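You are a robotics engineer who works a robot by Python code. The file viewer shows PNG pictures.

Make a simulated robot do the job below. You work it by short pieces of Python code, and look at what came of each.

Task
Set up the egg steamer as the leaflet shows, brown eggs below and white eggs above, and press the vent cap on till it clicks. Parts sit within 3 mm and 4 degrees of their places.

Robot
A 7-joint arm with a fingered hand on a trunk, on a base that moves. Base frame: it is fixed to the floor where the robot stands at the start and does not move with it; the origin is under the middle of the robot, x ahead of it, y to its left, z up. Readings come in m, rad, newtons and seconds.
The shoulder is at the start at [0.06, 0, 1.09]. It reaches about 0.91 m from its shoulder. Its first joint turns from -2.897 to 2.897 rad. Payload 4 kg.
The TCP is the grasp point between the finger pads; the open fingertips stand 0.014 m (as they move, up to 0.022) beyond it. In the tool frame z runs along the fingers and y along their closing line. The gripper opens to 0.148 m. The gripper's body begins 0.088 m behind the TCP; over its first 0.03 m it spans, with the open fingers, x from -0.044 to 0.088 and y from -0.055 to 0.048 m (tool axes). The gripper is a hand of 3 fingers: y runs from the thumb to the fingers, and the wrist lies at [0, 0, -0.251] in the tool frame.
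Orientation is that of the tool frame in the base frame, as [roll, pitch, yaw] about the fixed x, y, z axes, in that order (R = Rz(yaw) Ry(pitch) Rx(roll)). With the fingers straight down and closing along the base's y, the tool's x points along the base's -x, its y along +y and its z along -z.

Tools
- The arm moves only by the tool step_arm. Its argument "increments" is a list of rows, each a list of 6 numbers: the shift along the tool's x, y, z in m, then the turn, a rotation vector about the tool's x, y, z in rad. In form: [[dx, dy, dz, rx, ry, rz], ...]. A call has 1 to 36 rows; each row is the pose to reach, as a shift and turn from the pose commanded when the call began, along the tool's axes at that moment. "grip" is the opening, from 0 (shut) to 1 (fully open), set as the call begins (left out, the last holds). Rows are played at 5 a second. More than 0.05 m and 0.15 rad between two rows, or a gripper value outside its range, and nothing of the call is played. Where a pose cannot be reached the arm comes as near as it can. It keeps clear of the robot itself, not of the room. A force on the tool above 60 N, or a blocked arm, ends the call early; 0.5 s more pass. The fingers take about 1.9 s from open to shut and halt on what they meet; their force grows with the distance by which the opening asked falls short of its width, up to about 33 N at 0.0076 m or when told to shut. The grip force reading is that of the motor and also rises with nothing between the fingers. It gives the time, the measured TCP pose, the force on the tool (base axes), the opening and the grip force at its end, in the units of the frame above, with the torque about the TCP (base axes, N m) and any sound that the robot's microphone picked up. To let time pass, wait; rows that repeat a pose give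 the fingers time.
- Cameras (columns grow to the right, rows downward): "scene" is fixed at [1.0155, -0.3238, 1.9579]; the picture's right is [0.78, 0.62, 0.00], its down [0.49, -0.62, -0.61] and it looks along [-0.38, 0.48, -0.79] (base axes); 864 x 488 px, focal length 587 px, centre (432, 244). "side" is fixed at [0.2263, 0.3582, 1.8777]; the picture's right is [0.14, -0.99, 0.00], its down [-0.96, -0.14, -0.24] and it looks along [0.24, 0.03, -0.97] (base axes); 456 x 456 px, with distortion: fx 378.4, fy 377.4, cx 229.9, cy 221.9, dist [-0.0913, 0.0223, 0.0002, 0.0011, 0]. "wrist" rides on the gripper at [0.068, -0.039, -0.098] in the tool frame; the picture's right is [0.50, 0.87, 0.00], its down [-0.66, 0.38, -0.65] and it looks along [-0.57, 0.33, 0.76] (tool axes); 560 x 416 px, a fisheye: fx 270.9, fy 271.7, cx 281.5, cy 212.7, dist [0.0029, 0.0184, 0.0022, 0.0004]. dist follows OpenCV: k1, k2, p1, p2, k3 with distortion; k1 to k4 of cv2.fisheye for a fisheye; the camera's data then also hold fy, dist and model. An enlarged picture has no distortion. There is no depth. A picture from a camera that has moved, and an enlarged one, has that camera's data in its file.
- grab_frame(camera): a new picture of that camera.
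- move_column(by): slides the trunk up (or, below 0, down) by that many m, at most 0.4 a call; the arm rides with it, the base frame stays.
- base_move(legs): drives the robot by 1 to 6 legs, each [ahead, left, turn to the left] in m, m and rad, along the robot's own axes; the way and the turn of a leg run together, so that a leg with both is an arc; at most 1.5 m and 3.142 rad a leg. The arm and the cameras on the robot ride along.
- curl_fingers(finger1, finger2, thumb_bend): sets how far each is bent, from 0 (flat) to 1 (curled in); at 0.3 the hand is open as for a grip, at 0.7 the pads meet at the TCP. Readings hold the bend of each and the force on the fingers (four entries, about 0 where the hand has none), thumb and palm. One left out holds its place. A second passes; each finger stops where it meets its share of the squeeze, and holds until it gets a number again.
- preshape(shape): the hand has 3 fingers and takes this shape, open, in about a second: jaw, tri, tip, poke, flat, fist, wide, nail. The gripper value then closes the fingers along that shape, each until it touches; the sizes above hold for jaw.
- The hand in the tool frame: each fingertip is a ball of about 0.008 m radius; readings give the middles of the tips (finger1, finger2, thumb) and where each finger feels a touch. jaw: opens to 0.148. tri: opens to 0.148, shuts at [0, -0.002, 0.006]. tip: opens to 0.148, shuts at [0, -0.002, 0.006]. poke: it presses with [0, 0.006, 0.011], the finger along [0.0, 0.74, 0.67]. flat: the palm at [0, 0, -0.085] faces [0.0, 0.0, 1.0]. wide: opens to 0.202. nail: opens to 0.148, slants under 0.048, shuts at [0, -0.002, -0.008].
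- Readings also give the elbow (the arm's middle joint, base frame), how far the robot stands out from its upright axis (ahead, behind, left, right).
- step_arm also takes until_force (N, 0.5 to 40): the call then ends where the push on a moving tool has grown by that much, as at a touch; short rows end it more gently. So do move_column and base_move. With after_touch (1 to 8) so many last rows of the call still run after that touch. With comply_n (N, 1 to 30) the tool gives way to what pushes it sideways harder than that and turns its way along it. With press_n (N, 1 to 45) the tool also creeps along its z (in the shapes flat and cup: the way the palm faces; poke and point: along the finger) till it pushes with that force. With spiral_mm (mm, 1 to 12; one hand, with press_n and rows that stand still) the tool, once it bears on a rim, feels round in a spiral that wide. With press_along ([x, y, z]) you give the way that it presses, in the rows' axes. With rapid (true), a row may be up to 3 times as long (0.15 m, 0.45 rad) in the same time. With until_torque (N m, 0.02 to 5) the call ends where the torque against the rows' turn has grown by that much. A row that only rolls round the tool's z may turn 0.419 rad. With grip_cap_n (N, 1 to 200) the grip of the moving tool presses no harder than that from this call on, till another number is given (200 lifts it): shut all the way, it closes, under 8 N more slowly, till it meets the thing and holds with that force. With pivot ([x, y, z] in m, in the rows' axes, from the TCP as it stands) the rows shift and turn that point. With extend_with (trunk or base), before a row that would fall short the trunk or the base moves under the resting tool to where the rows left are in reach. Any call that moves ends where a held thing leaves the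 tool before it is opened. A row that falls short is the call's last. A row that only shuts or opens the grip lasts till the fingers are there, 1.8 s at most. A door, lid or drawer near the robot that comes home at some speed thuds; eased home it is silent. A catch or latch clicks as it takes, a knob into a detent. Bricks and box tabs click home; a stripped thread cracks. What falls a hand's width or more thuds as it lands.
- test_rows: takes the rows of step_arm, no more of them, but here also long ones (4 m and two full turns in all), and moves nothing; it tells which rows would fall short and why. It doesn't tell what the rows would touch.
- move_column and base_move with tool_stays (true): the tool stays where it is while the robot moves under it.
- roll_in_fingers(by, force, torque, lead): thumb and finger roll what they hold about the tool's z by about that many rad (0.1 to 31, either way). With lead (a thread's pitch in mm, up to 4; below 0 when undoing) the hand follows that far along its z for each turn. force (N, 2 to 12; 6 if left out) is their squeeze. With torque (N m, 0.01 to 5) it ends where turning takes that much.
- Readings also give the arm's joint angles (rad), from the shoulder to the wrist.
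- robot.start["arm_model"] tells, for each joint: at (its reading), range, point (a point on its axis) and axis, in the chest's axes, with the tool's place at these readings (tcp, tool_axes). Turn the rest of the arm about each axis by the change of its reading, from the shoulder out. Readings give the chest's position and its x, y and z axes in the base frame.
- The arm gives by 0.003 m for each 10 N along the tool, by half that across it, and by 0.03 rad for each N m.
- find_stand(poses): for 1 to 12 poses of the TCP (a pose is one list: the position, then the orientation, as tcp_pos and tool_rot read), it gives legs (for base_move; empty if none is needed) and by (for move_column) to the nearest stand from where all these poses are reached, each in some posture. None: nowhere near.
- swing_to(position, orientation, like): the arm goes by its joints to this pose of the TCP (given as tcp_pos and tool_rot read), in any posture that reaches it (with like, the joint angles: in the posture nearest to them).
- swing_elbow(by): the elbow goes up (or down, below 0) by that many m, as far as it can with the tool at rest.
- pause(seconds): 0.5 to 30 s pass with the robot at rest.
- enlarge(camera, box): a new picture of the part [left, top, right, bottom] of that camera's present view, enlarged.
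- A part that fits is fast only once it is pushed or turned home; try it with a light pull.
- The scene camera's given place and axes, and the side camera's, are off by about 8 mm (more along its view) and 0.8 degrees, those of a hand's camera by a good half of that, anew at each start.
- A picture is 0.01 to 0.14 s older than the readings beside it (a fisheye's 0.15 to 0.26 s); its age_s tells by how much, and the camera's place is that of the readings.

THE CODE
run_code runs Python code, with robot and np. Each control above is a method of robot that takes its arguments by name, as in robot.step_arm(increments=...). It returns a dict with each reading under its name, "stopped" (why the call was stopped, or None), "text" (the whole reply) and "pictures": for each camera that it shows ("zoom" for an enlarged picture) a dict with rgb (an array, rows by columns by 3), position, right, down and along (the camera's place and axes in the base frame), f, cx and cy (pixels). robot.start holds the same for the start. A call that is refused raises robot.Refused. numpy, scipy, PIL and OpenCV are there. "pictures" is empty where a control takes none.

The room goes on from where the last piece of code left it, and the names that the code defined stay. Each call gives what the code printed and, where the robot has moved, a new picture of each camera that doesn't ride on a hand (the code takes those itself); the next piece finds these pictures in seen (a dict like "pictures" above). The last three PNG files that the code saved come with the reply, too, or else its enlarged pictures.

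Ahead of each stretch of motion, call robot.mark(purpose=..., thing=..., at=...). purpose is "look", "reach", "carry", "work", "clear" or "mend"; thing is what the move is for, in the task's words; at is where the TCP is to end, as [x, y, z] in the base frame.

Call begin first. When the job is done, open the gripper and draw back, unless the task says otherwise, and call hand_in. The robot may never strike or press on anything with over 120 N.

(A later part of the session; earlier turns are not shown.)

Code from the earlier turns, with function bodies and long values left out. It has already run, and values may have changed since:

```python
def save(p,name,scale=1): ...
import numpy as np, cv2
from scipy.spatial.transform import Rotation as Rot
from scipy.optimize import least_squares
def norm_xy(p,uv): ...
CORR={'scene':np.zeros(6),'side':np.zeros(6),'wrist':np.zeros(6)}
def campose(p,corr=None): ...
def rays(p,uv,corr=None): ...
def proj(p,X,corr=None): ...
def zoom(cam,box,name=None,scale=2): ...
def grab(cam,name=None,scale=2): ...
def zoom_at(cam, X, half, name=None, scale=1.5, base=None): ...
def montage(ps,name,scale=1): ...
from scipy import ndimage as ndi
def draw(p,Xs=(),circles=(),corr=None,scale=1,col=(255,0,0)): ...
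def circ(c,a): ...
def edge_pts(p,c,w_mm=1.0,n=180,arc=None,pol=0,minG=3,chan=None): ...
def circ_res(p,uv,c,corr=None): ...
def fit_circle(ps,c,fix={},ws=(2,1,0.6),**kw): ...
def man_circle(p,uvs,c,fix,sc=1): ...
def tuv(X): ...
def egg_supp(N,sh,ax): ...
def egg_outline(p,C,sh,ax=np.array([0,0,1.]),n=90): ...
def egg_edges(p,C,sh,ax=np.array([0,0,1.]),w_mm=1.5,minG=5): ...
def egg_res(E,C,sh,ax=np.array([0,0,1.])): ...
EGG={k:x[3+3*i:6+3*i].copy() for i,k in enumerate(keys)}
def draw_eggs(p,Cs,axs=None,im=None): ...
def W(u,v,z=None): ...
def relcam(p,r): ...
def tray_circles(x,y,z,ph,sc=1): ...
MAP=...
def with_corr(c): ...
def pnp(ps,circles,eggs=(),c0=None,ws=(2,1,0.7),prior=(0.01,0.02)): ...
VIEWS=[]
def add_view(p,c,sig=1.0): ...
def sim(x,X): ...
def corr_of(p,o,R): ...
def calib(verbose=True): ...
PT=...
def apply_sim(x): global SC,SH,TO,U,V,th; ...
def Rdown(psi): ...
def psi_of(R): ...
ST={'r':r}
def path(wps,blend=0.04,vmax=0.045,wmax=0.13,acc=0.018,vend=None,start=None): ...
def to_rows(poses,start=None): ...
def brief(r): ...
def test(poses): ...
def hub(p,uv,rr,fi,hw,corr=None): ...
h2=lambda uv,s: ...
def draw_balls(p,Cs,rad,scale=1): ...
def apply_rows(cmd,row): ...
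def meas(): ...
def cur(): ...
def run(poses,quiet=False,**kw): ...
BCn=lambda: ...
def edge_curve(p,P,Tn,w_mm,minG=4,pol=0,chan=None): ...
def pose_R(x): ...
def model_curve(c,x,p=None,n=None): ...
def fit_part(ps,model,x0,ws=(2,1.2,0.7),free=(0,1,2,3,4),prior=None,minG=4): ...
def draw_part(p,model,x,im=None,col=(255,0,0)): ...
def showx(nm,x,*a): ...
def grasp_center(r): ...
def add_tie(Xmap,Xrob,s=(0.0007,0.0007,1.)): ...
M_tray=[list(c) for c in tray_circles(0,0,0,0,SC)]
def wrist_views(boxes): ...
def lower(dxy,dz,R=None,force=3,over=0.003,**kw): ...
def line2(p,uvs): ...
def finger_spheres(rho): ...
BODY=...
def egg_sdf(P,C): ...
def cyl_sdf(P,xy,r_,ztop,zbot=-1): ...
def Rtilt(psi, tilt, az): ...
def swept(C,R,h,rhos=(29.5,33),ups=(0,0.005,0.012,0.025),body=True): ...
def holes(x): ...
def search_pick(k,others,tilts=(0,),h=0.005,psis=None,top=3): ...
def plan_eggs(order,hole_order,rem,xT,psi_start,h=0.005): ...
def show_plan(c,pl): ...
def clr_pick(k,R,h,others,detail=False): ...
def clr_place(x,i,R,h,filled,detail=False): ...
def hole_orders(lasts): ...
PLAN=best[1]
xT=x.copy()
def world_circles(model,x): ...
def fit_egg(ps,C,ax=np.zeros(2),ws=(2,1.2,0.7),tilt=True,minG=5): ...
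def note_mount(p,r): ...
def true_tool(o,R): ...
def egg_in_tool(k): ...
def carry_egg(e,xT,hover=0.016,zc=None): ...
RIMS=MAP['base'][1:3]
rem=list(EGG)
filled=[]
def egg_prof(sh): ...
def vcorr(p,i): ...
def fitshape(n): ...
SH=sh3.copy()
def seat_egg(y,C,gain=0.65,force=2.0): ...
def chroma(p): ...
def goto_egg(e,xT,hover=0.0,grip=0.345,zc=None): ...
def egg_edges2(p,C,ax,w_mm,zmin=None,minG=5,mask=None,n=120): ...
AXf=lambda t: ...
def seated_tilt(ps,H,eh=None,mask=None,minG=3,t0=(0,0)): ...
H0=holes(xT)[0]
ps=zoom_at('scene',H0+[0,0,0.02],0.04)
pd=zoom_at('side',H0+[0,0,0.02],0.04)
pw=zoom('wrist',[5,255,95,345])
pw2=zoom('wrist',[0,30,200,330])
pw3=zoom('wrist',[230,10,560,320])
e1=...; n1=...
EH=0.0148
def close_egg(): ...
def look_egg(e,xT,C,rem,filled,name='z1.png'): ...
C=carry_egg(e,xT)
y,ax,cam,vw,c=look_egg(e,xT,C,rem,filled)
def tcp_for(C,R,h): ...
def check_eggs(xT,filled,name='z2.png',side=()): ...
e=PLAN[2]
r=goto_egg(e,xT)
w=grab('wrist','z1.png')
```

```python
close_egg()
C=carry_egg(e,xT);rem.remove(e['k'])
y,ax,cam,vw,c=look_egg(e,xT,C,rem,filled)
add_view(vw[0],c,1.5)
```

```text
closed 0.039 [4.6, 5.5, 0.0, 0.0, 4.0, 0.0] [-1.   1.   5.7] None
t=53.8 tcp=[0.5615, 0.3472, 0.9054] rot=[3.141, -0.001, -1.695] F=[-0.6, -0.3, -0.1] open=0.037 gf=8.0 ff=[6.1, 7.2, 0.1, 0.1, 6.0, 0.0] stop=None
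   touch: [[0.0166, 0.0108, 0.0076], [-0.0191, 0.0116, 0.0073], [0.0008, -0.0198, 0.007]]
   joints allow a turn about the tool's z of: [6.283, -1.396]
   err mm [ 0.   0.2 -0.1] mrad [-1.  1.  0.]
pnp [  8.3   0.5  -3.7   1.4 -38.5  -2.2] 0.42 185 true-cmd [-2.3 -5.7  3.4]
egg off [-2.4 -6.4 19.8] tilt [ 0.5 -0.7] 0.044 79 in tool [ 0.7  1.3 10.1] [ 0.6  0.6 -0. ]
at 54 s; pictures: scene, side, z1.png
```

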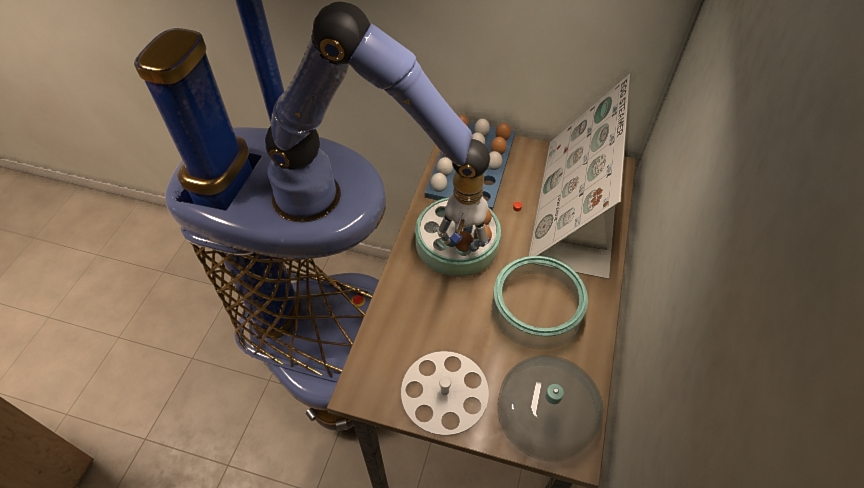

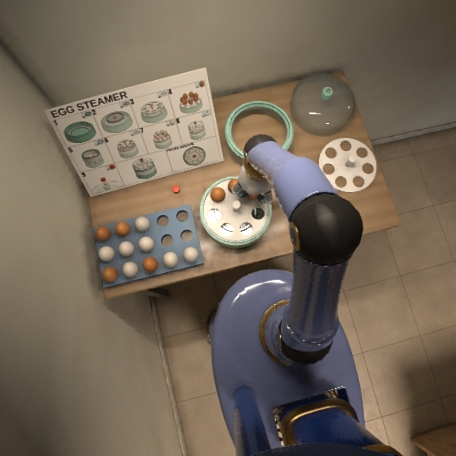

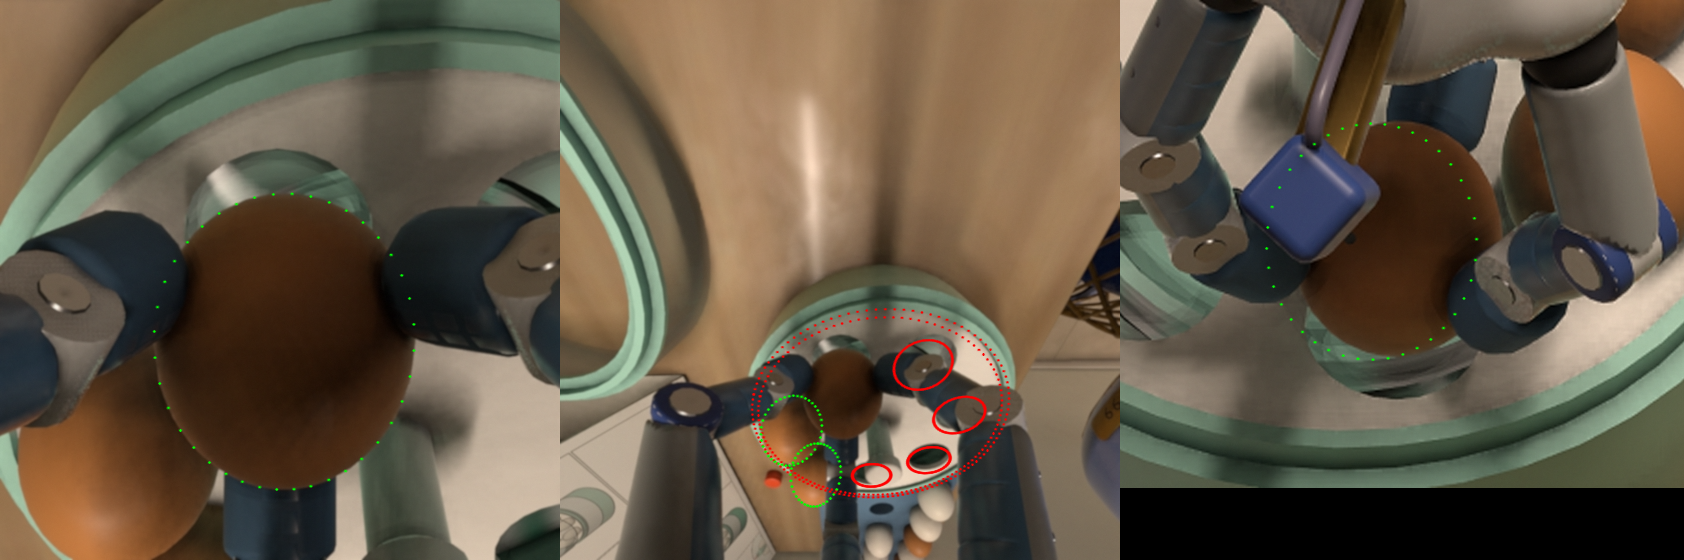

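```python
VIEWS.pop()
def occluders(extra_eggs=()):
    p,R=meas();rho=grasp_center(ST['r'])[2]*1000+1.5
    S=np.vstack([finger_spheres(rho),BODY[:4],BODY[5:]]);P=S[:,:3]@R.T+p;rr=S[:,3]+0.0015
    for C in extra_eggs: P=np.vstack([P,C+[0,0,0.009],C,C-[0,0,0.008]]);rr=np.r_[rr,0.02,0.0225,0.0205]
    return P,rr
def visible(p,X,occ,skip=None):
    o,_=campose(p);P,rr=occ;d=X-o;L=np.linalg.norm(d,axis=1);d=d/L[:,None]
    t=(P-o)@d.T;dist2=((P-o)**2).sum(1)[:,None]-t**2
    return ~((dist2<rr[:,None]**2)&(t<L[None])&(t>0)).any(0)
def robust(r,s): return np.sign(r)*s*np.sqrt(np.log1p((r/s)**2))
def pnp2(ps,circles,eggs=(),occ=None,ws=(1.5,1,0.7),prior=(0.001,0.002),c0=None,minG=4):
    cin=CORR['wrist'].copy();c=cin.copy() if c0 is None else c0.copy()
    for w_ in ws:
        with with_corr(c):
            o,R=campose(ps[0]);E=[];GE=[]
            for p in ps:
                for cc in circles:
                    P,Tn=model_curve(cc,np.zeros(6));k_=((P-o)@R[:,2]>0.02)
                    if occ is not None: k_&=visible(p,P,occ)
                    if k_.sum()>3:
                        uv=edge_curve(p,P[k_],Tn[k_],w_,minG)
                        if len(uv)>3: E.append((norm_xy(p,uv),cc))
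                for C in eggs:
                    if (C-o)@R[:,2]<0.04: continue
                    oc=None if occ is None else tuple(a[np.linalg.norm(occ[0]-C,axis=1)>0.012] for a in occ)
                    _,N=egg_edges2(p,C,np.array([0,0,1.]),w_,C[2]-0.009,minG,None if occ is None else (lambda p,P:visible(p,P,oc)),n=60)
                    if len(N)>5: GE.append((N@R,C))
        def f(c):
            o,R=campose(ps[0],{'wrist':c});out=[]
            for xy,cc in E:
                d=np.c_[xy,np.ones(len(xy))]@R.T;X=o+d*((cc[2]-o[2])/d[:,2])[:,None];v_=X[:,:2]-cc[:2];rr=np.linalg.norm(v_,axis=1)
                m=np.cross(d,np.c_[-v_[:,1],v_[:,0],0*rr]);m/=np.linalg.norm(m,axis=1)[:,None]
                out.append((rr-cc[3])*1000*np.abs((m[:,:2]*v_).sum(1)/rr))
            for N,C in GE: out.append(egg_res([(o,N@R.T)],C,SH))
            return np.r_[robust(np.concatenate(out),max(0.15,w_/4)),(c-cin)/np.r_[[prior[0]]*3,[prior[1]]*3]*0.5]
        s=least_squares(f,c,x_scale=[.001]*3+[.003]*3);c=s.x
    return c,float(np.median(np.abs(s.fun))),len(s.fun)
def look_egg(e,xT,C,rem,filled,name='z1.png'):
    p,R=meas();C0=p+R@np.array([0,0.001,e['place'][3]+0.0055])
    w=grab('wrist');note_mount(w,ST['r'])
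    uv=proj(w,circ([*xT[:3],0.098],np.linspace(0,6.28,40)));lo=np.maximum(uv.min(0),[60,0]);hi=np.minimum(uv.max(0),[500,380])
    vw=wrist_views([[205,95,355,265],[lo[0],lo[1],hi[0],hi[1]]])
    Es=[holes(xT)[j]+[0,0,EH] for j in filled]
    circs=[c for j,c in enumerate(world_circles(M_tray[1:],xT)) if j not in filled]
    occ=occluders([C0]+Es);occ=(np.vstack([occ[0]]+[xT[:3]+[0,0,z] for z in (0.005,0.015,0.025,0.035,0.042)]),np.r_[occ[1],[0.0125]*5])
    c,e1,n1=pnp2(vw,circs+RIMS,Es,occ)
    dc=c-CORR['wrist'];ps=zoom_at('scene',C0,0.05)
    with with_corr(c):
        y,ax,e2,n2,sd1=fit_egg([vw[0]],C0,minG=3)
        o,Rc=campose(vw[0])
        if name: montage([draw_eggs(vw[0],[y[:3]],[ax],draw(vw[0],circles=circs+RIMS)),draw_eggs(vw[1],Es,im=draw(vw[1],circles=circs+RIMS)),draw_eggs(ps,[y[:3]],[ax])[:,150:714]],name)
    pt,Rtt=true_tool(o,Rc)
    print('pnp',(dc*1000).round(1),round(e1,2),n1,'true-cmd',((pt-cur()[0])*1000).round(1))
    print('egg off',((y[:3]-C)*1000).round(1),'tilt',np.degrees(y[3:]).round(1),e2,n2,'in tool',(Rtt.T@(y[:3]-pt)*1000).round(1),np.degrees(Rtt.T@(ax-[0,0,1])).round(1))
    return y,ax,(o,Rc),vw,c
y,ax,cam,vw,c=look_egg(e,xT,C,rem,filled)
```

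```text
pnp [-0.6  0.7  0.5  0.1 -0.8 -0.4] 0.18 106 true-cmd [ 0.3 -1.1  0.3]
egg off [-0.1 -2.2 16.8] tilt [0.  0.9] 0.043 78 in tool [ 0.9  1.2 10. ] [-0.1 -0.9  0. ]
at 54 s; pictures: z1.png
```

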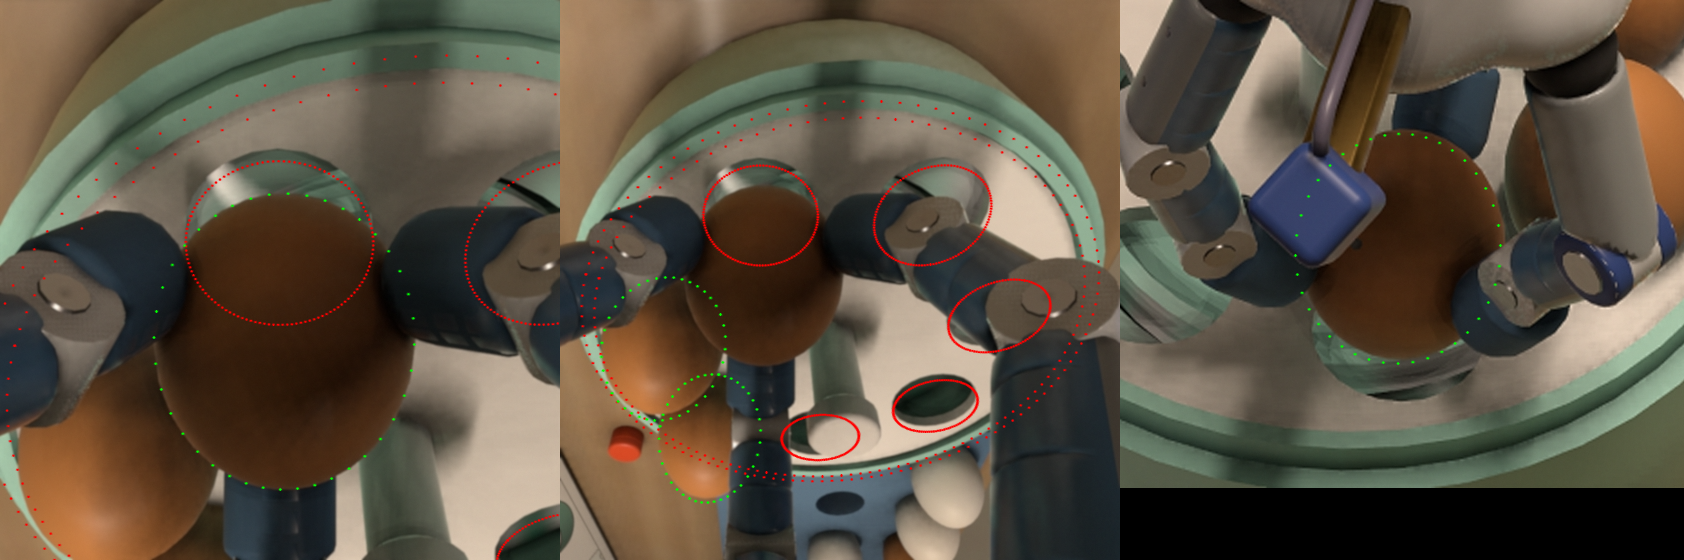

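```python
def look_egg(e,xT,C,rem,filled,name='z1.png',add=True):
    p,R=meas();C0=p+R@np.array([0,0.001,e['place'][3]+0.0055])
    w=grab('wrist');note_mount(w,ST['r'])
    uv=proj(w,circ([*xT[:3],0.098],np.linspace(0,6.28,40)));lo=np.maximum(uv.min(0),[60,0]);hi=np.minimum(uv.max(0),[500,380])
    vw=wrist_views([[205,95,355,265],[lo[0],lo[1],hi[0],hi[1]]])
    Es=[holes(xT)[j]+[0,0,EH] for j in filled]
    circs=[c for j,c in enumerate(world_circles(M_tray[1:],xT)) if j not in filled]
    occ=occluders([C0]+Es);occ=(np.vstack([occ[0]]+[xT[:3]+[0,0,z] for z in (0.005,0.015,0.025,0.035,0.042)]),np.r_[occ[1],[0.0125]*5])
    best=None
    for d in [0,-0.002,0.002]:
        c=CORR['wrist']+[0,d,0,0,0,0]
        c,e1,n1=pnp2(vw,circs+RIMS,Es,occ,ws=(1.5,1,0.7),c0=c,prior=(0.002,0.003))
        if best is None or n1/(e1+0.05)>best[2]/(best[1]+0.05): best=(c,e1,n1)
    c,e1,n1=best
    dc=c-CORR['wrist'];ps=zoom_at('scene',C0,0.05)
    with with_corr(c):
        y,ax,e2,n2,sd1=fit_egg([vw[0]],C0,minG=3)
        o,Rc=campose(vw[0])
        if name: montage([draw_eggs(vw[0],[y[:3]],[ax],draw(vw[0],circles=circs+RIMS)),draw_eggs(vw[1],Es,im=draw(vw[1],circles=circs+RIMS)),draw_eggs(ps,[y[:3]],[ax])[:,150:714]],name)
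    pt,Rtt=true_tool(o,Rc)
    print('pnp',(dc*1000).round(1),round(e1,2),n1,'true-cmd',((pt-cur()[0])*1000).round(1))
    print('egg off',((y[:3]-C)*1000).round(1),'tilt',np.degrees(y[3:]).round(1),e2,n2,'in tool',(Rtt.T@(y[:3]-pt)*1000).round(1),np.degrees(Rtt.T@(ax-[0,0,1])).round(1))
    return y,ax,(o,Rc),vw,c
y,ax,cam,vw,c=look_egg(e,xT,C,rem,filled)
add_view(vw[0],c);xs=calib()
```

```text
pnp [-0.7  2.8  0.4 -0.8  1.3  2.4] 0.09 321 true-cmd [-0.5  0.5  1.8]
egg off [-0.9 -0.7 18.3] tilt [-0.2  1.1] 0.034 78 in tool [ 1.1  1.2 10.1] [-0.3 -1.1  0. ]
sim [ 0.79 -0.44 -0.68  0.15  0.73] +- [0.3  0.3  3.06 0.85 0.76]
handeye [ 1.2  -2.79 -3.14 -0.76  2.55 -4.66] +- [0.34 2.   2.32 0.42 0.69 0.76]
[[-0.1 -1.6  1.8  0.  -1.4 -0.6]
 [-0.8 -2.4 -0.2 -0.1 -1.7  0.3]
 [-0.3 -0.6  0.4  0.4  0.7  0.3]
 [ 0.1  1.5  1.2  0.6  1.5 -0.7]
 [-0.9 -3.  -0.8  0.4  0.4  0.3]
 [ 2.3  0.6 -0.2 -1.  -0.1 -0.8]
 [ 0.5  2.2 -2.4  0.1 -0.3 -0.8]
 [-0.8  3.2  0.  -0.6  1.   1.9]]
[ 0.4 -0.9 -0.8 -0.1  0.5 -0.9 -0.1 -0.3  1.  -1.  -0.8 -0.8 -0.4 -0.1
 -0.6  0.  -0.2 -0.9  0.8  0.3 -0.   1.  -1.4 -0.   1.6 -1.   0. ]
at 54 s; pictures: z1.png
```

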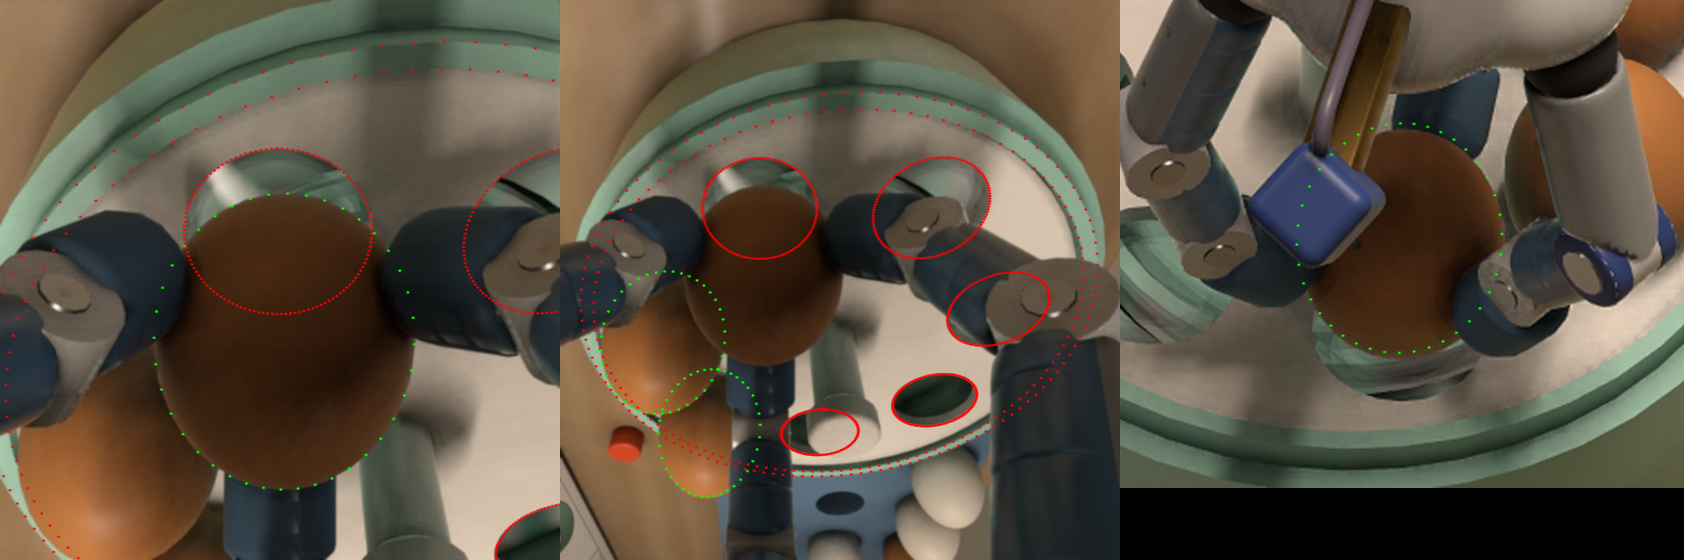

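```python
r=seat_egg(y+np.r_[0,0.0004,-0.001,0,0],C,gain=0.3)
assert r['stopped'] and abs(meas()[0][2]-(C[2]+0.0105))<0.003
def update_calib(verbose=False):
    global RIMS
    xs=calib(verbose);apply_sim(xs)
    xT[:3]=sim(xs,xT[:3]);xT[5]+=xs[3]
    RIMS=MAP[RIMKEY][1:3]
    return xs
RIMKEY='base';update_calib()
WALLV=float(tuv(EGG[0,0])[0,1])+0.059
filled.append(e['hole']);e=PLAN[3]
Rp=e['pick'][2];gp=tcp_for(EGG[e['k']],Rp,e['pick'][3])
test([(gp+[0,0,0.1],Rp),(gp,Rp)])
BIAS=np.array([0.0006,0.0005,0.0])
r=goto_egg(e,xT,hover=0.04);print(r['joint angles'],r['elbow'],tuv(np.array(r['elbow'])))
w=grab('wrist','z1.png');note_mount(w,r)
check_eggs(xT,filled);
```

```text
t=55.6 tcp=[0.5621, 0.3459, 0.8891] rot=[-3.136, 0.004, -1.696] F=[-0.1, 0.3, 2.0] open=0.0372 gf=8.2 ff=[6.6, 7.7, 0.0, 0.1, 6.6, 0.1] stop=stopped in row 6: the force on the tool changed by as much as was asked; the commanded pose now lies on the row's line, as far along as the tool got
   touch: [[0.0188, 0.011, 0.0062], [-0.0184, 0.0105, 0.0061], [0.0, -0.0196, 0.0063]]
   joints allow a turn about the tool's z of: [6.283, -1.396]
   stopped in row 6: the force on the tool changed by as much as was asked; the commanded pose now lies on the row's line, as far along as the tool got
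   err mm [-0.2 -1.5  3.9] mrad [ 2. -0. -1.]
every row is in reach
fingertips at the last pose, as now bent (base frame): [[0.259, 0.691, 0.839], [0.28, 0.731, 0.845], [0.302, 0.693, 0.836]]
t=60.5 tcp=[0.2818, 0.7045, 0.8861] rot=[2.979, 0.13, -2.067] F=[-0.8, 0.4, -0.6] open=0.0502 gf=0.2 ff=[0.1, 0.0, 0.0, 0.0, 0.0, 0.0] stop=None
   joints allow a turn about the tool's z of: [5.061, -2.618]
   err mm [-1.  -0.4 -0.2] mrad [-2. -0.  6.]
[-0.742, 0.616, 0.29, 1.813, -0.087, 0.564, -1.222] [0.2893, 0.4101, 1.3446] [[-0.0504  0.5817  1.3446]]
hole 0 tilt [-0.5 -0.7] [ 0.08  0.   -0.2   0.11] [74] 0.037
hole 1 tilt [-1.1 -1. ] [ 0.05  0.01 -0.07  0.12] [73] 0.045
hole 6 tilt [0.4 0.3] [ 0.03  0.01 -0.07  0.07] [75] 0.031
at 60 s; pictures: scene, side, z1.png, z2.png
```

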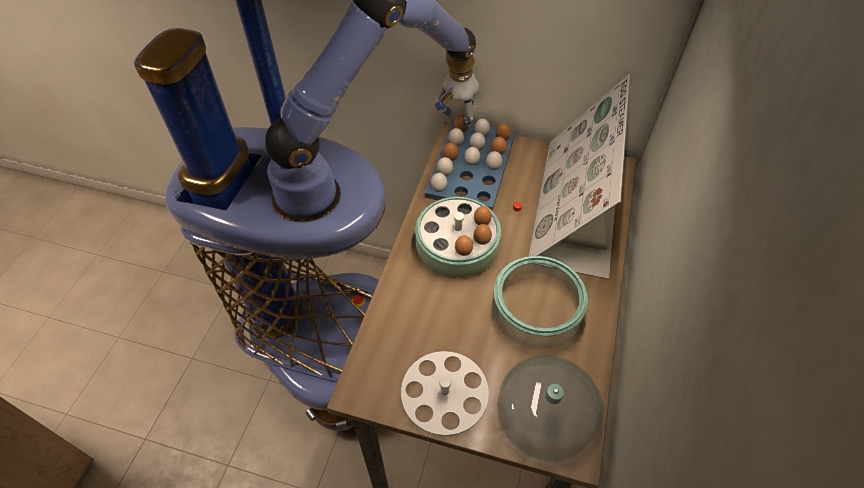

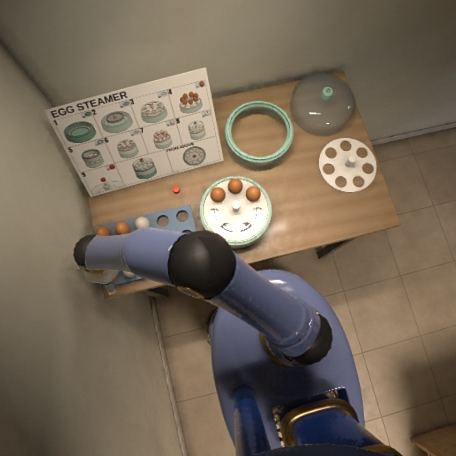

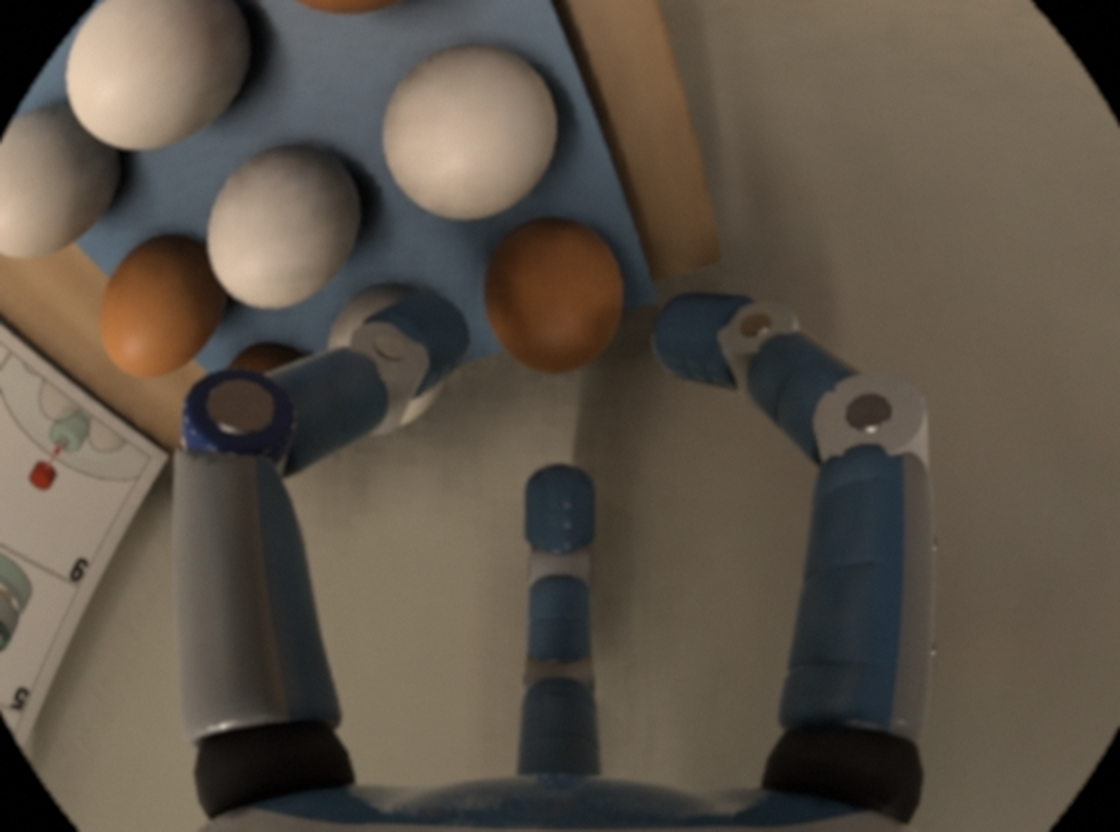

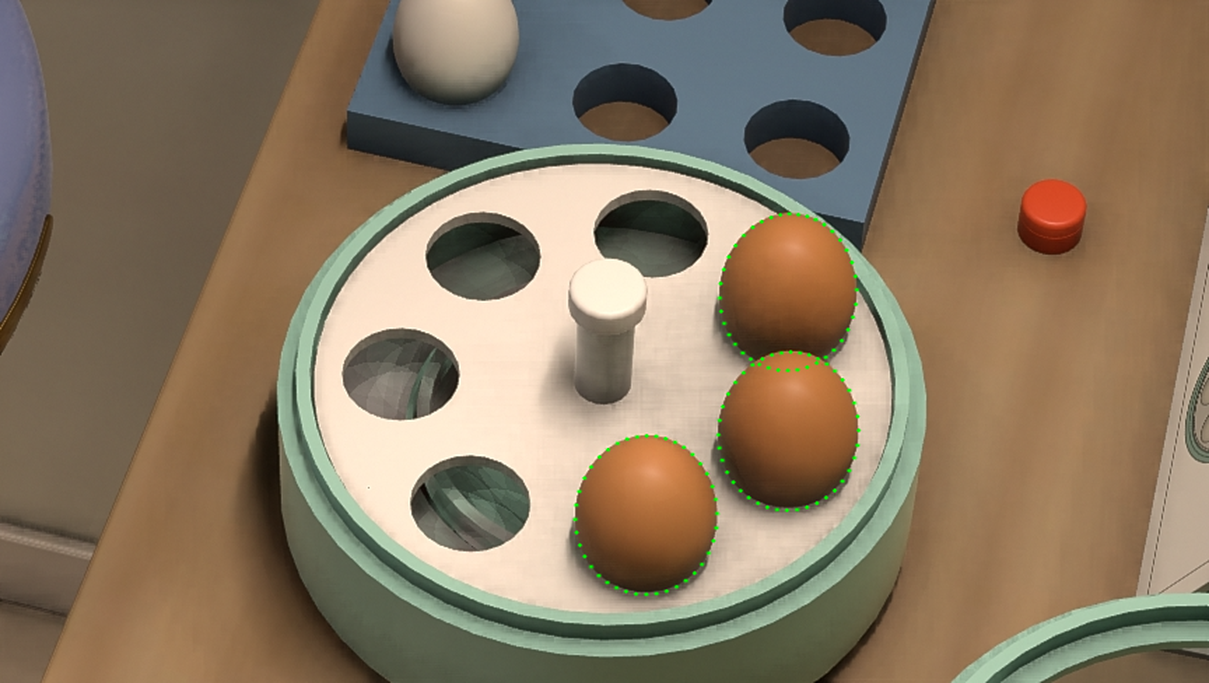

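```python
def look_carton(k,rem,name='z1.png',add=True):
    w=grab('wrist');note_mount(w,ST['r']);o,R=campose(w)
    near=[q for q in rem if np.linalg.norm(EGG[q]-EGG[k])<0.135 and (EGG[q]-o)@R[:,2]>0.05]
    uv=proj(w,np.array([EGG[q] for q in near]));lo=np.maximum(uv.min(0)-45,[60,0]);hi=np.minimum(uv.max(0)+45,[500,380])
    vw=wrist_views([[205,70,355,240],[lo[0],lo[1],hi[0],hi[1]]])
    Es=[EGG[q] for q in near];occ=occluders(Es)
    empt=[np.r_[W(*(tuv(EGG0[0,4])[0,:2]+[i*0.0598,(4-j)*0.0579])),PT['cartonhole'][2],0.0178] for i in range(3) for j in range(5) if (i,j) not in rem]
    c,e1,n1=pnp2(vw,[],Es,occ,ws=(3,1.5,0.7),prior=(0.002,0.003));dc=c-CORR['wrist']
    with with_corr(c):
        o,Rc=campose(vw[0])
        if name: montage([draw_eggs(p,Es) for p in vw],name,1.3)
    pt,Rtt=true_tool(o,Rc);print('pnp',(dc*1000).round(1),round(e1,2),n1,'true-cmd',((pt-cur()[0])*1000).round(1),'meas-cmd',((meas()[0]-cur()[0])*1000).round(1))
    if add: add_view(vw[0],c,1.3)
    return pt
EGG0=EGG
pt=look_carton(e['k'],rem)
def descend_to_egg(e,pt,**kw):
    Rp=e['pick'][2];gp=tcp_for(EGG[e['k']],Rp,e['pick'][3]);d=np.clip(cur()[0]-pt,-0.003,0.003)
    p0=cur()[0];g=gp+d
    return run(path([(np.r_[g[:2],p0[2]-0.008],Rp),(g,Rp)],blend=0.006,vmax=0.015,acc=0.006),**kw)
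print(clr_pick(e['k'],e['pick'][2],e['pick'][3],rem,True))
```

```text
pnp [-1.2  1.4 -2.  -0.3  0.9  0.4] 0.08 316 true-cmd [-0.3 -1.2  1.4] meas-cmd [-1.  -0.4 -0.2]
{'eggs': np.float64(0.004300684671759059), 'wall': np.float64(0.004125143486812953), 'top': np.float64(0.0060277686892583615)}
at 60 s; pictures: z1.png
```

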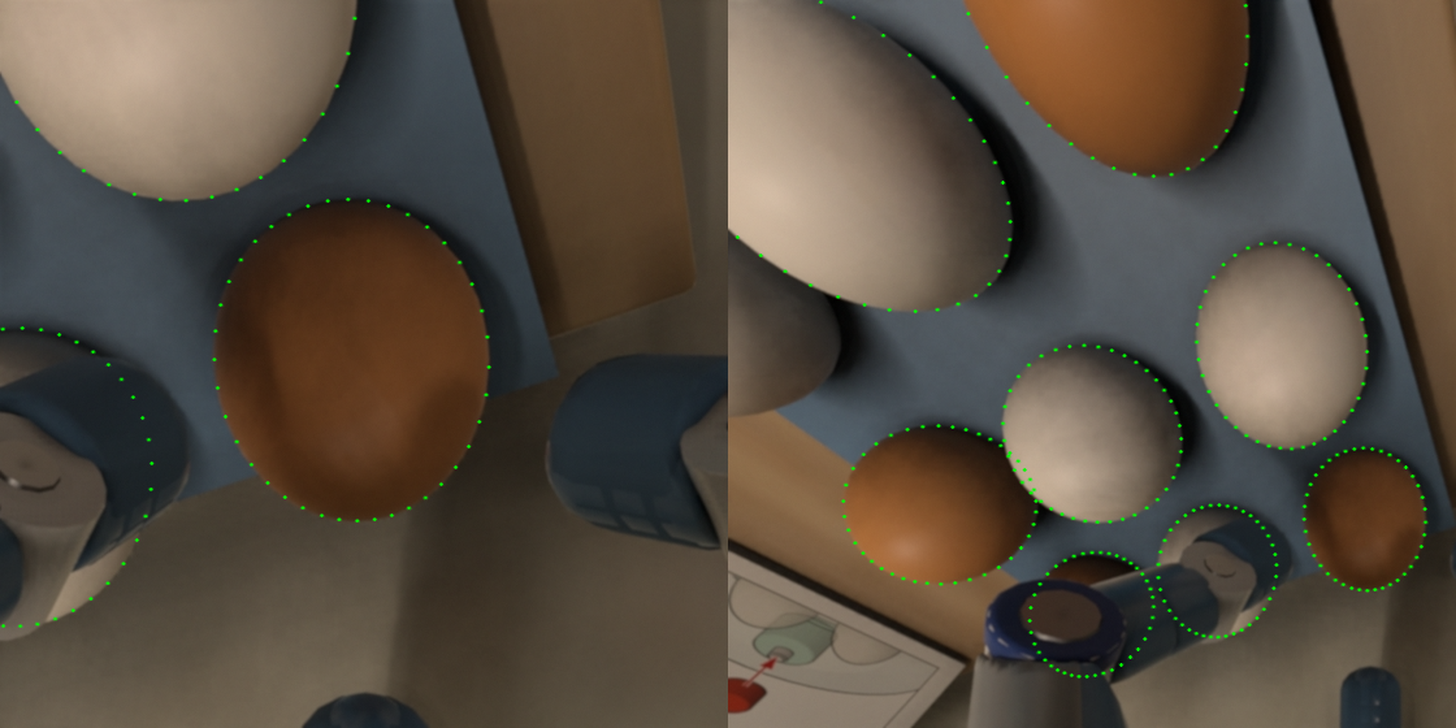

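```python
r=descend_to_egg(e,0.6*pt+0.4*meas()[0])
assert not r['stopped'] and max(r['finger forces'])<1.0
close_egg()
w=grab('wrist','z2.png')
C=carry_egg(e,xT);rem.remove(e['k'])
y,ax,cam,vw,c=look_egg(e,xT,C,rem,filled)
print(clr_place(xT,e['hole'],e['place'][2],e['place'][3],filled,True))
```

```text
t=61.9 tcp=[0.2817, 0.7044, 0.846] rot=[2.979, 0.13, -2.067] F=[0.2, -0.8, 0.3] open=0.0502 gf=0.1 ff=[0.0, 0.0, 0.1, 0.0, 0.1, 0.0] stop=None
   joints allow a turn about the tool's z of: [5.236, -2.618]
   err mm [-1.1 -0.9  0.4] mrad [-2. -0.  6.]
closed 0.0376 [3.6, 4.7, 0.1, 0.0, 3.9, 0.0] [-2.5  1.7  6.1] None
t=67.0 tcp=[0.5138, 0.3212, 0.9029] rot=[2.979, 0.128, -1.813] F=[-0.1, 0.0, -1.4] open=0.0371 gf=7.6 ff=[6.1, 7.1, 0.0, 0.1, 6.5, 0.1] stop=None
   touch: [[0.0168, 0.0086, 0.0057], [-0.0202, 0.0121, 0.0058], [0.0001, -0.0198, 0.0074]]
   joints allow a turn about the tool's z of: [6.283, -1.396]
   err mm [ 0.6 -2.1 -0.6] mrad [-3. -0. -2.]
pnp [ 0.2  2.7 -0.3 -1.3  1.5  3.6] 0.1 347 true-cmd [-0.1 -0.2  3.2]
egg off [ 1.9 -5.2 21.8] tilt [-22.5  -4.2] 0.091 63 in tool [ 3.8 -1.5  5.9] [-19.5   7.9   8.5]
{'eggs': np.float64(0.0035155715737462453), 'knob': np.float64(0.003892235662941895), 'lip': np.float64(0.004620057097106237)}
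at 67 s; pictures: scene, side, z2.png, z1.png
```

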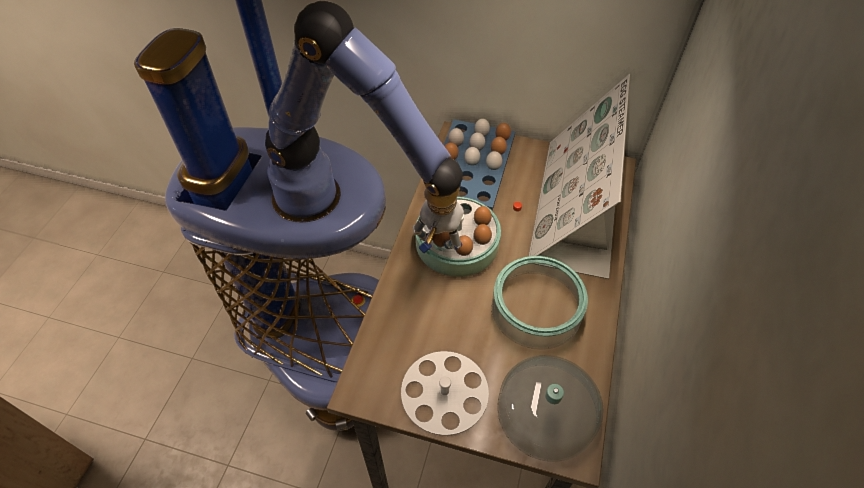

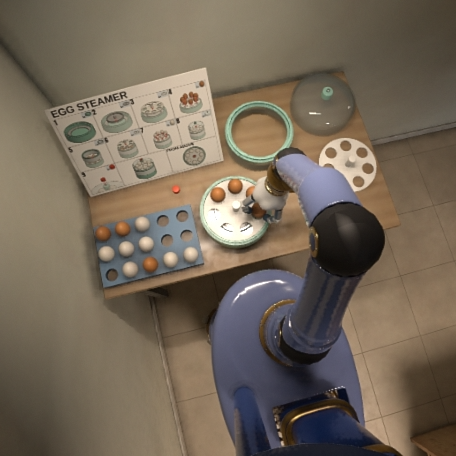

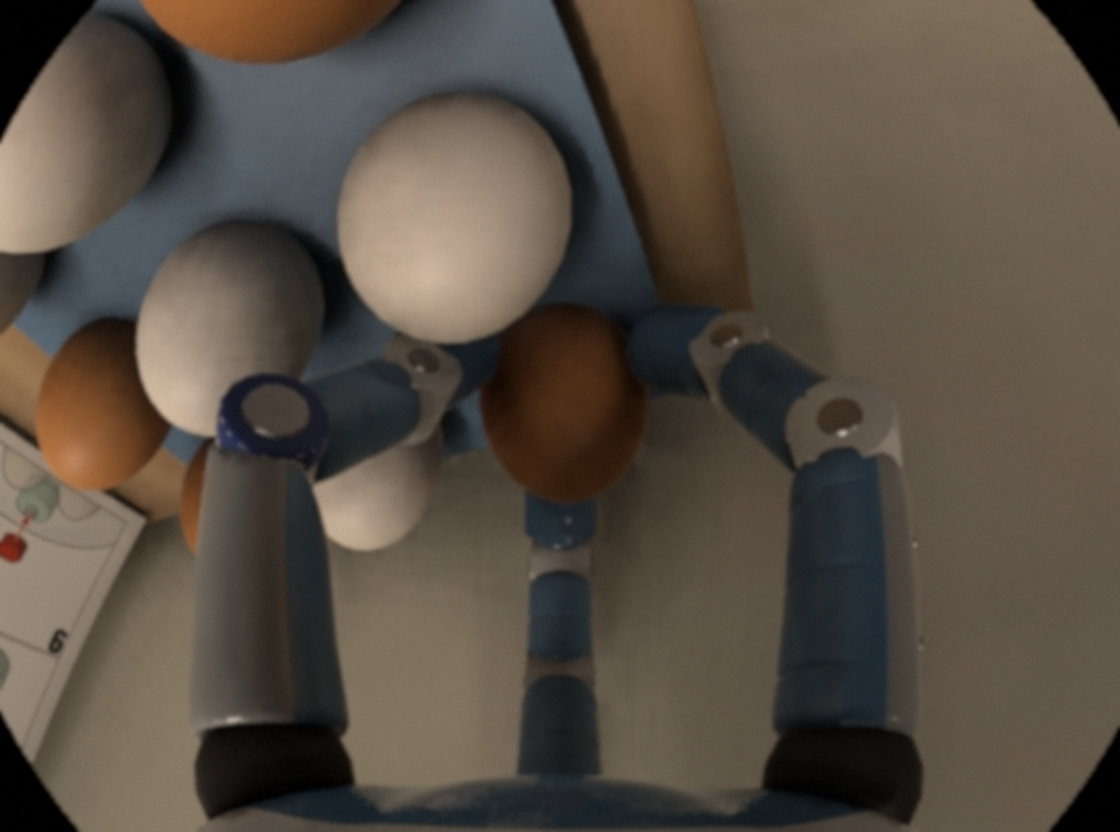

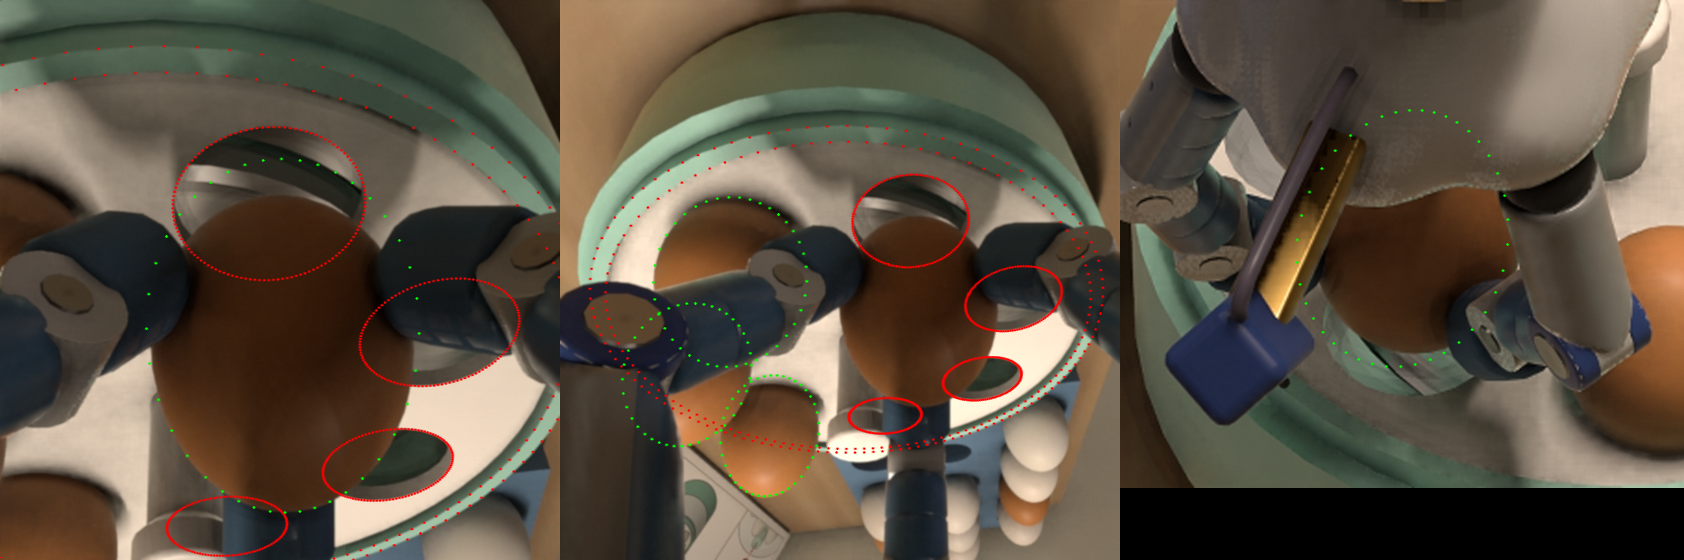

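```python
def fit_held(p,C0,extra=(),brown=True):
    occ=occluders();occ=(occ[0],occ[1]-0.001);best=None;o,Rc=campose(p)
    mask=lambda p,P:visible(p,P+0.004*(o-P)/np.linalg.norm(o-P,axis=1)[:,None],occ)
    for d in [(0,0),(0,0.0015),(0,-0.0015),(0.0015,0),(-0.0015,0)]:
        y=np.r_[C0+Rc[:,0]*d[0]+Rc[:,1]*d[1],0,0];y0=np.r_[C0,0,0]
        for w_,pt_ in [(1.5,0.02),(1.0,0.06),(0.6,0.15)]:
            E=[egg_edges2(q,y[:3],AXf(y[3:]),w_,None,2.5,mask) for q in (p,*extra)]
            f=lambda y:np.r_[robust(egg_res(E,y[:3],SH,AXf(y[3:])),max(0.12,w_/6)),(y-y0)/np.r_[[.002]*3,pt_,pt_]*0.2]
            s=least_squares(f,y,x_scale=[.001]*3+[.03]*2);y=s.x
        res_=egg_res(E,y[:3],SH,AXf(y[3:]));sc_=(np.abs(res_)<0.12).sum()
        if best is None or sc_>best[0]: best=(sc_,y,round(float(np.median(np.abs(res_))),3))
    return best[1],AXf(best[1][3:]),best[2],best[0]
def look_egg(e,xT,C,rem,filled,name='z1.png'):
    p,R=meas();C0=p+R@np.array([0,0.001,e['place'][3]+0.0055])
    w=grab('wrist');note_mount(w,ST['r'])
    uv=proj(w,circ([*xT[:3],0.098],np.linspace(0,6.28,40)));lo=np.maximum(uv.min(0),[60,0]);hi=np.minimum(uv.max(0),[500,380])
    vw=wrist_views([[205,95,355,265],[lo[0],lo[1],hi[0],hi[1]]])
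    Es=[holes(xT)[j]+[0,0,EH] for j in filled]
    circs=[c for j,c in enumerate(world_circles(M_tray[1:],xT)) if j not in filled]
    occ=occluders([C0]+Es);occ=(np.vstack([occ[0]]+[xT[:3]+[0,0,z] for z in (0.005,0.015,0.025,0.035,0.042)]),np.r_[occ[1],[0.0125]*5])
    best=None
    for d in [0,-0.002,0.002]:
        c,e1,n1=pnp2(vw,circs+RIMS,Es,occ,ws=(1.5,1,0.7),c0=CORR['wrist']+[0,d,0,0,0,0],prior=(0.002,0.003))
        if best is None or n1/(e1+0.05)>best[2]/(best[1]+0.05): best=(c,e1,n1)
    c,e1,n1=best;dc=c-CORR['wrist'];ps=zoom_at('scene',C0,0.05)
    o,Rc=campose(vw[0],{'wrist':c});pt,Rtt=true_tool(o,Rc)
    with with_corr(c):
        y,ax,e2,n2=fit_held(vw[0],pt+Rtt@np.array([0,0.0012,e['place'][3]+0.0062]))
        if name: montage([draw_eggs(vw[0],[y[:3]],[ax],draw(vw[0],circles=circs+RIMS)),draw_eggs(vw[1],Es,im=draw(vw[1],circles=circs+RIMS)),draw_eggs(ps,[y[:3]],[ax])[:,150:714]],name)
    print('pnp',(dc*1000).round(1),round(e1,2),n1,'true-cmd',((pt-cur()[0])*1000).round(1))
    print('egg off',((y[:3]-C)*1000).round(1),'tilt',np.degrees(y[3:]).round(1),e2,n2,'in tool',(Rtt.T@(y[:3]-pt)*1000).round(1),np.degrees(Rtt.T@(ax-[0,0,1])).round(1))
    return y,ax,(o,Rc),vw,c
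y,ax,cam,vw,c=look_egg(e,xT,C,rem,filled)
add_view(vw[0],c);calib();
```

```text
pnp [ 0.2  2.6 -0.2 -1.5  1.6  3.8] 0.1 345 true-cmd [-0.1 -0.2  3. ]
egg off [ 0.2  0.1 20.3] tilt [-1.6  1.1] 0.05 85 in tool [-0.7  1.   8.3] [-1.8 -0.7  0.1]
sim [ 0.2  -0.02 -2.79  0.17  1.15] +- [0.28 0.26 1.95 0.74 0.69]
handeye [ 0.94 -4.21 -1.44 -0.93  2.88 -4.37] +- [0.29 1.37 1.38 0.39 0.63 0.66]
[[-0.4 -2.2  1.7  0.2 -1.6 -0.9]
 [-0.5 -2.7 -0.1  0.1 -1.9 -0.1]
 [-0.9 -1.3  0.9  0.5  0.6 -0.1]
 [ 0.4  0.9  1.8  0.8  1.3 -1.1]
 [-1.1 -3.7 -0.4  0.5  0.2 -0.1]
 [ 2.9  0.1  0.5 -0.8 -0.3 -1.1]
 [ 1.2  1.6 -1.7  0.3 -0.5 -1.2]
 [-0.7  2.3  0.3 -0.4  0.8  1.5]
 [-1.5  1.4 -2.8 -0.1  0.5 -0. ]
 [ 0.2  3.7 -1.  -1.1  1.1  2.9]]
[ 0.3 -1.4 -0.4 -0.2  0.6 -0.8 -0.1 -0.   1.  -1.  -0.8 -0.8 -0.4  0.
 -0.5  0.  -0.2 -0.9  1.   0.4 -0.   1.2 -1.4 -0.   1.8 -1.  -0. ]
at 67 s; pictures: z1.png
```

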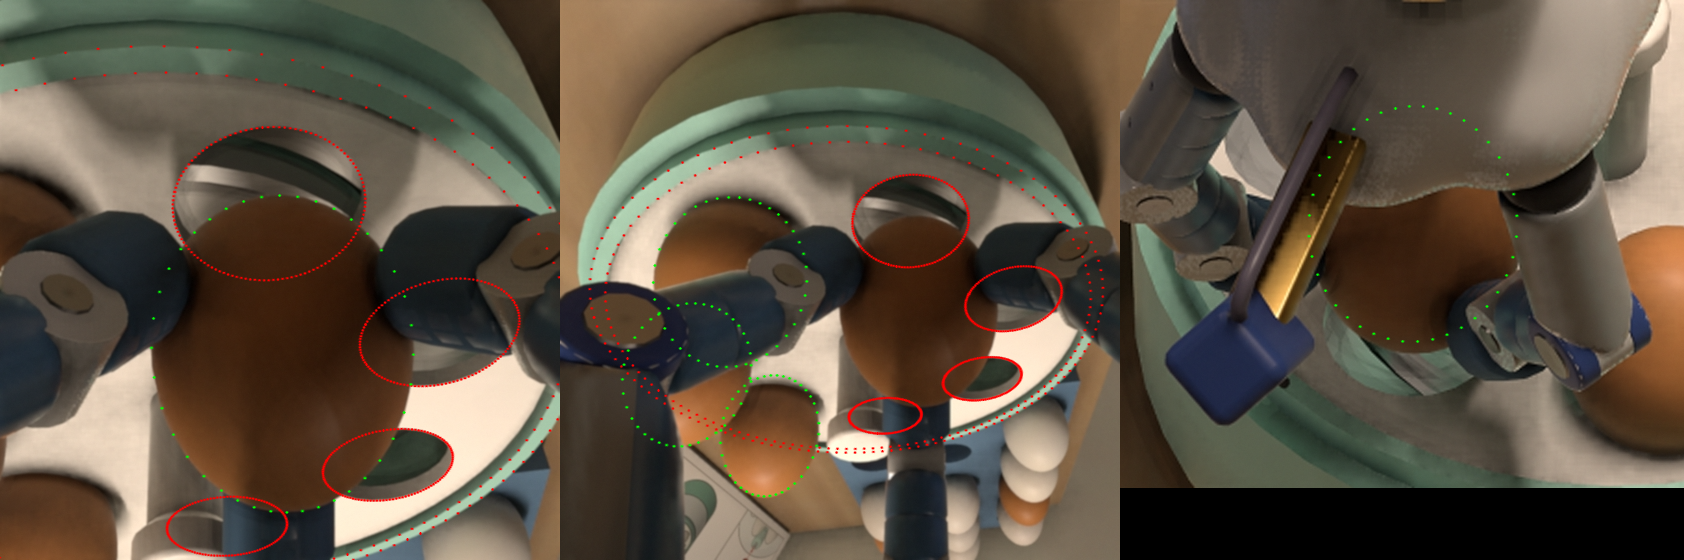

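```python
print([p.get('age_s') for p in vw],grab('wrist')['age_s'],grab('scene')['age_s'])
pt,Rtt=true_tool(*cam);yt=Rtt.T@(y[:3]-pt);p,R=meas()
ps=zoom_at('scene',y[:3],0.05);pd=zoom_at('side',y[:3],0.05)
Cm=p+R@yt;print('egg by readings',((Cm-C)*1000).round(1))
montage([draw_eggs(ps,[Cm],[ax])[:,150:714],draw_eggs(pd,[Cm],[ax])],'z1.png',1.5)
```

```text
[0.234, 0.234] 0.234 0.049
egg by readings [ 0.9 -1.8 16.6]
at 67 s; pictures: z1.png
```

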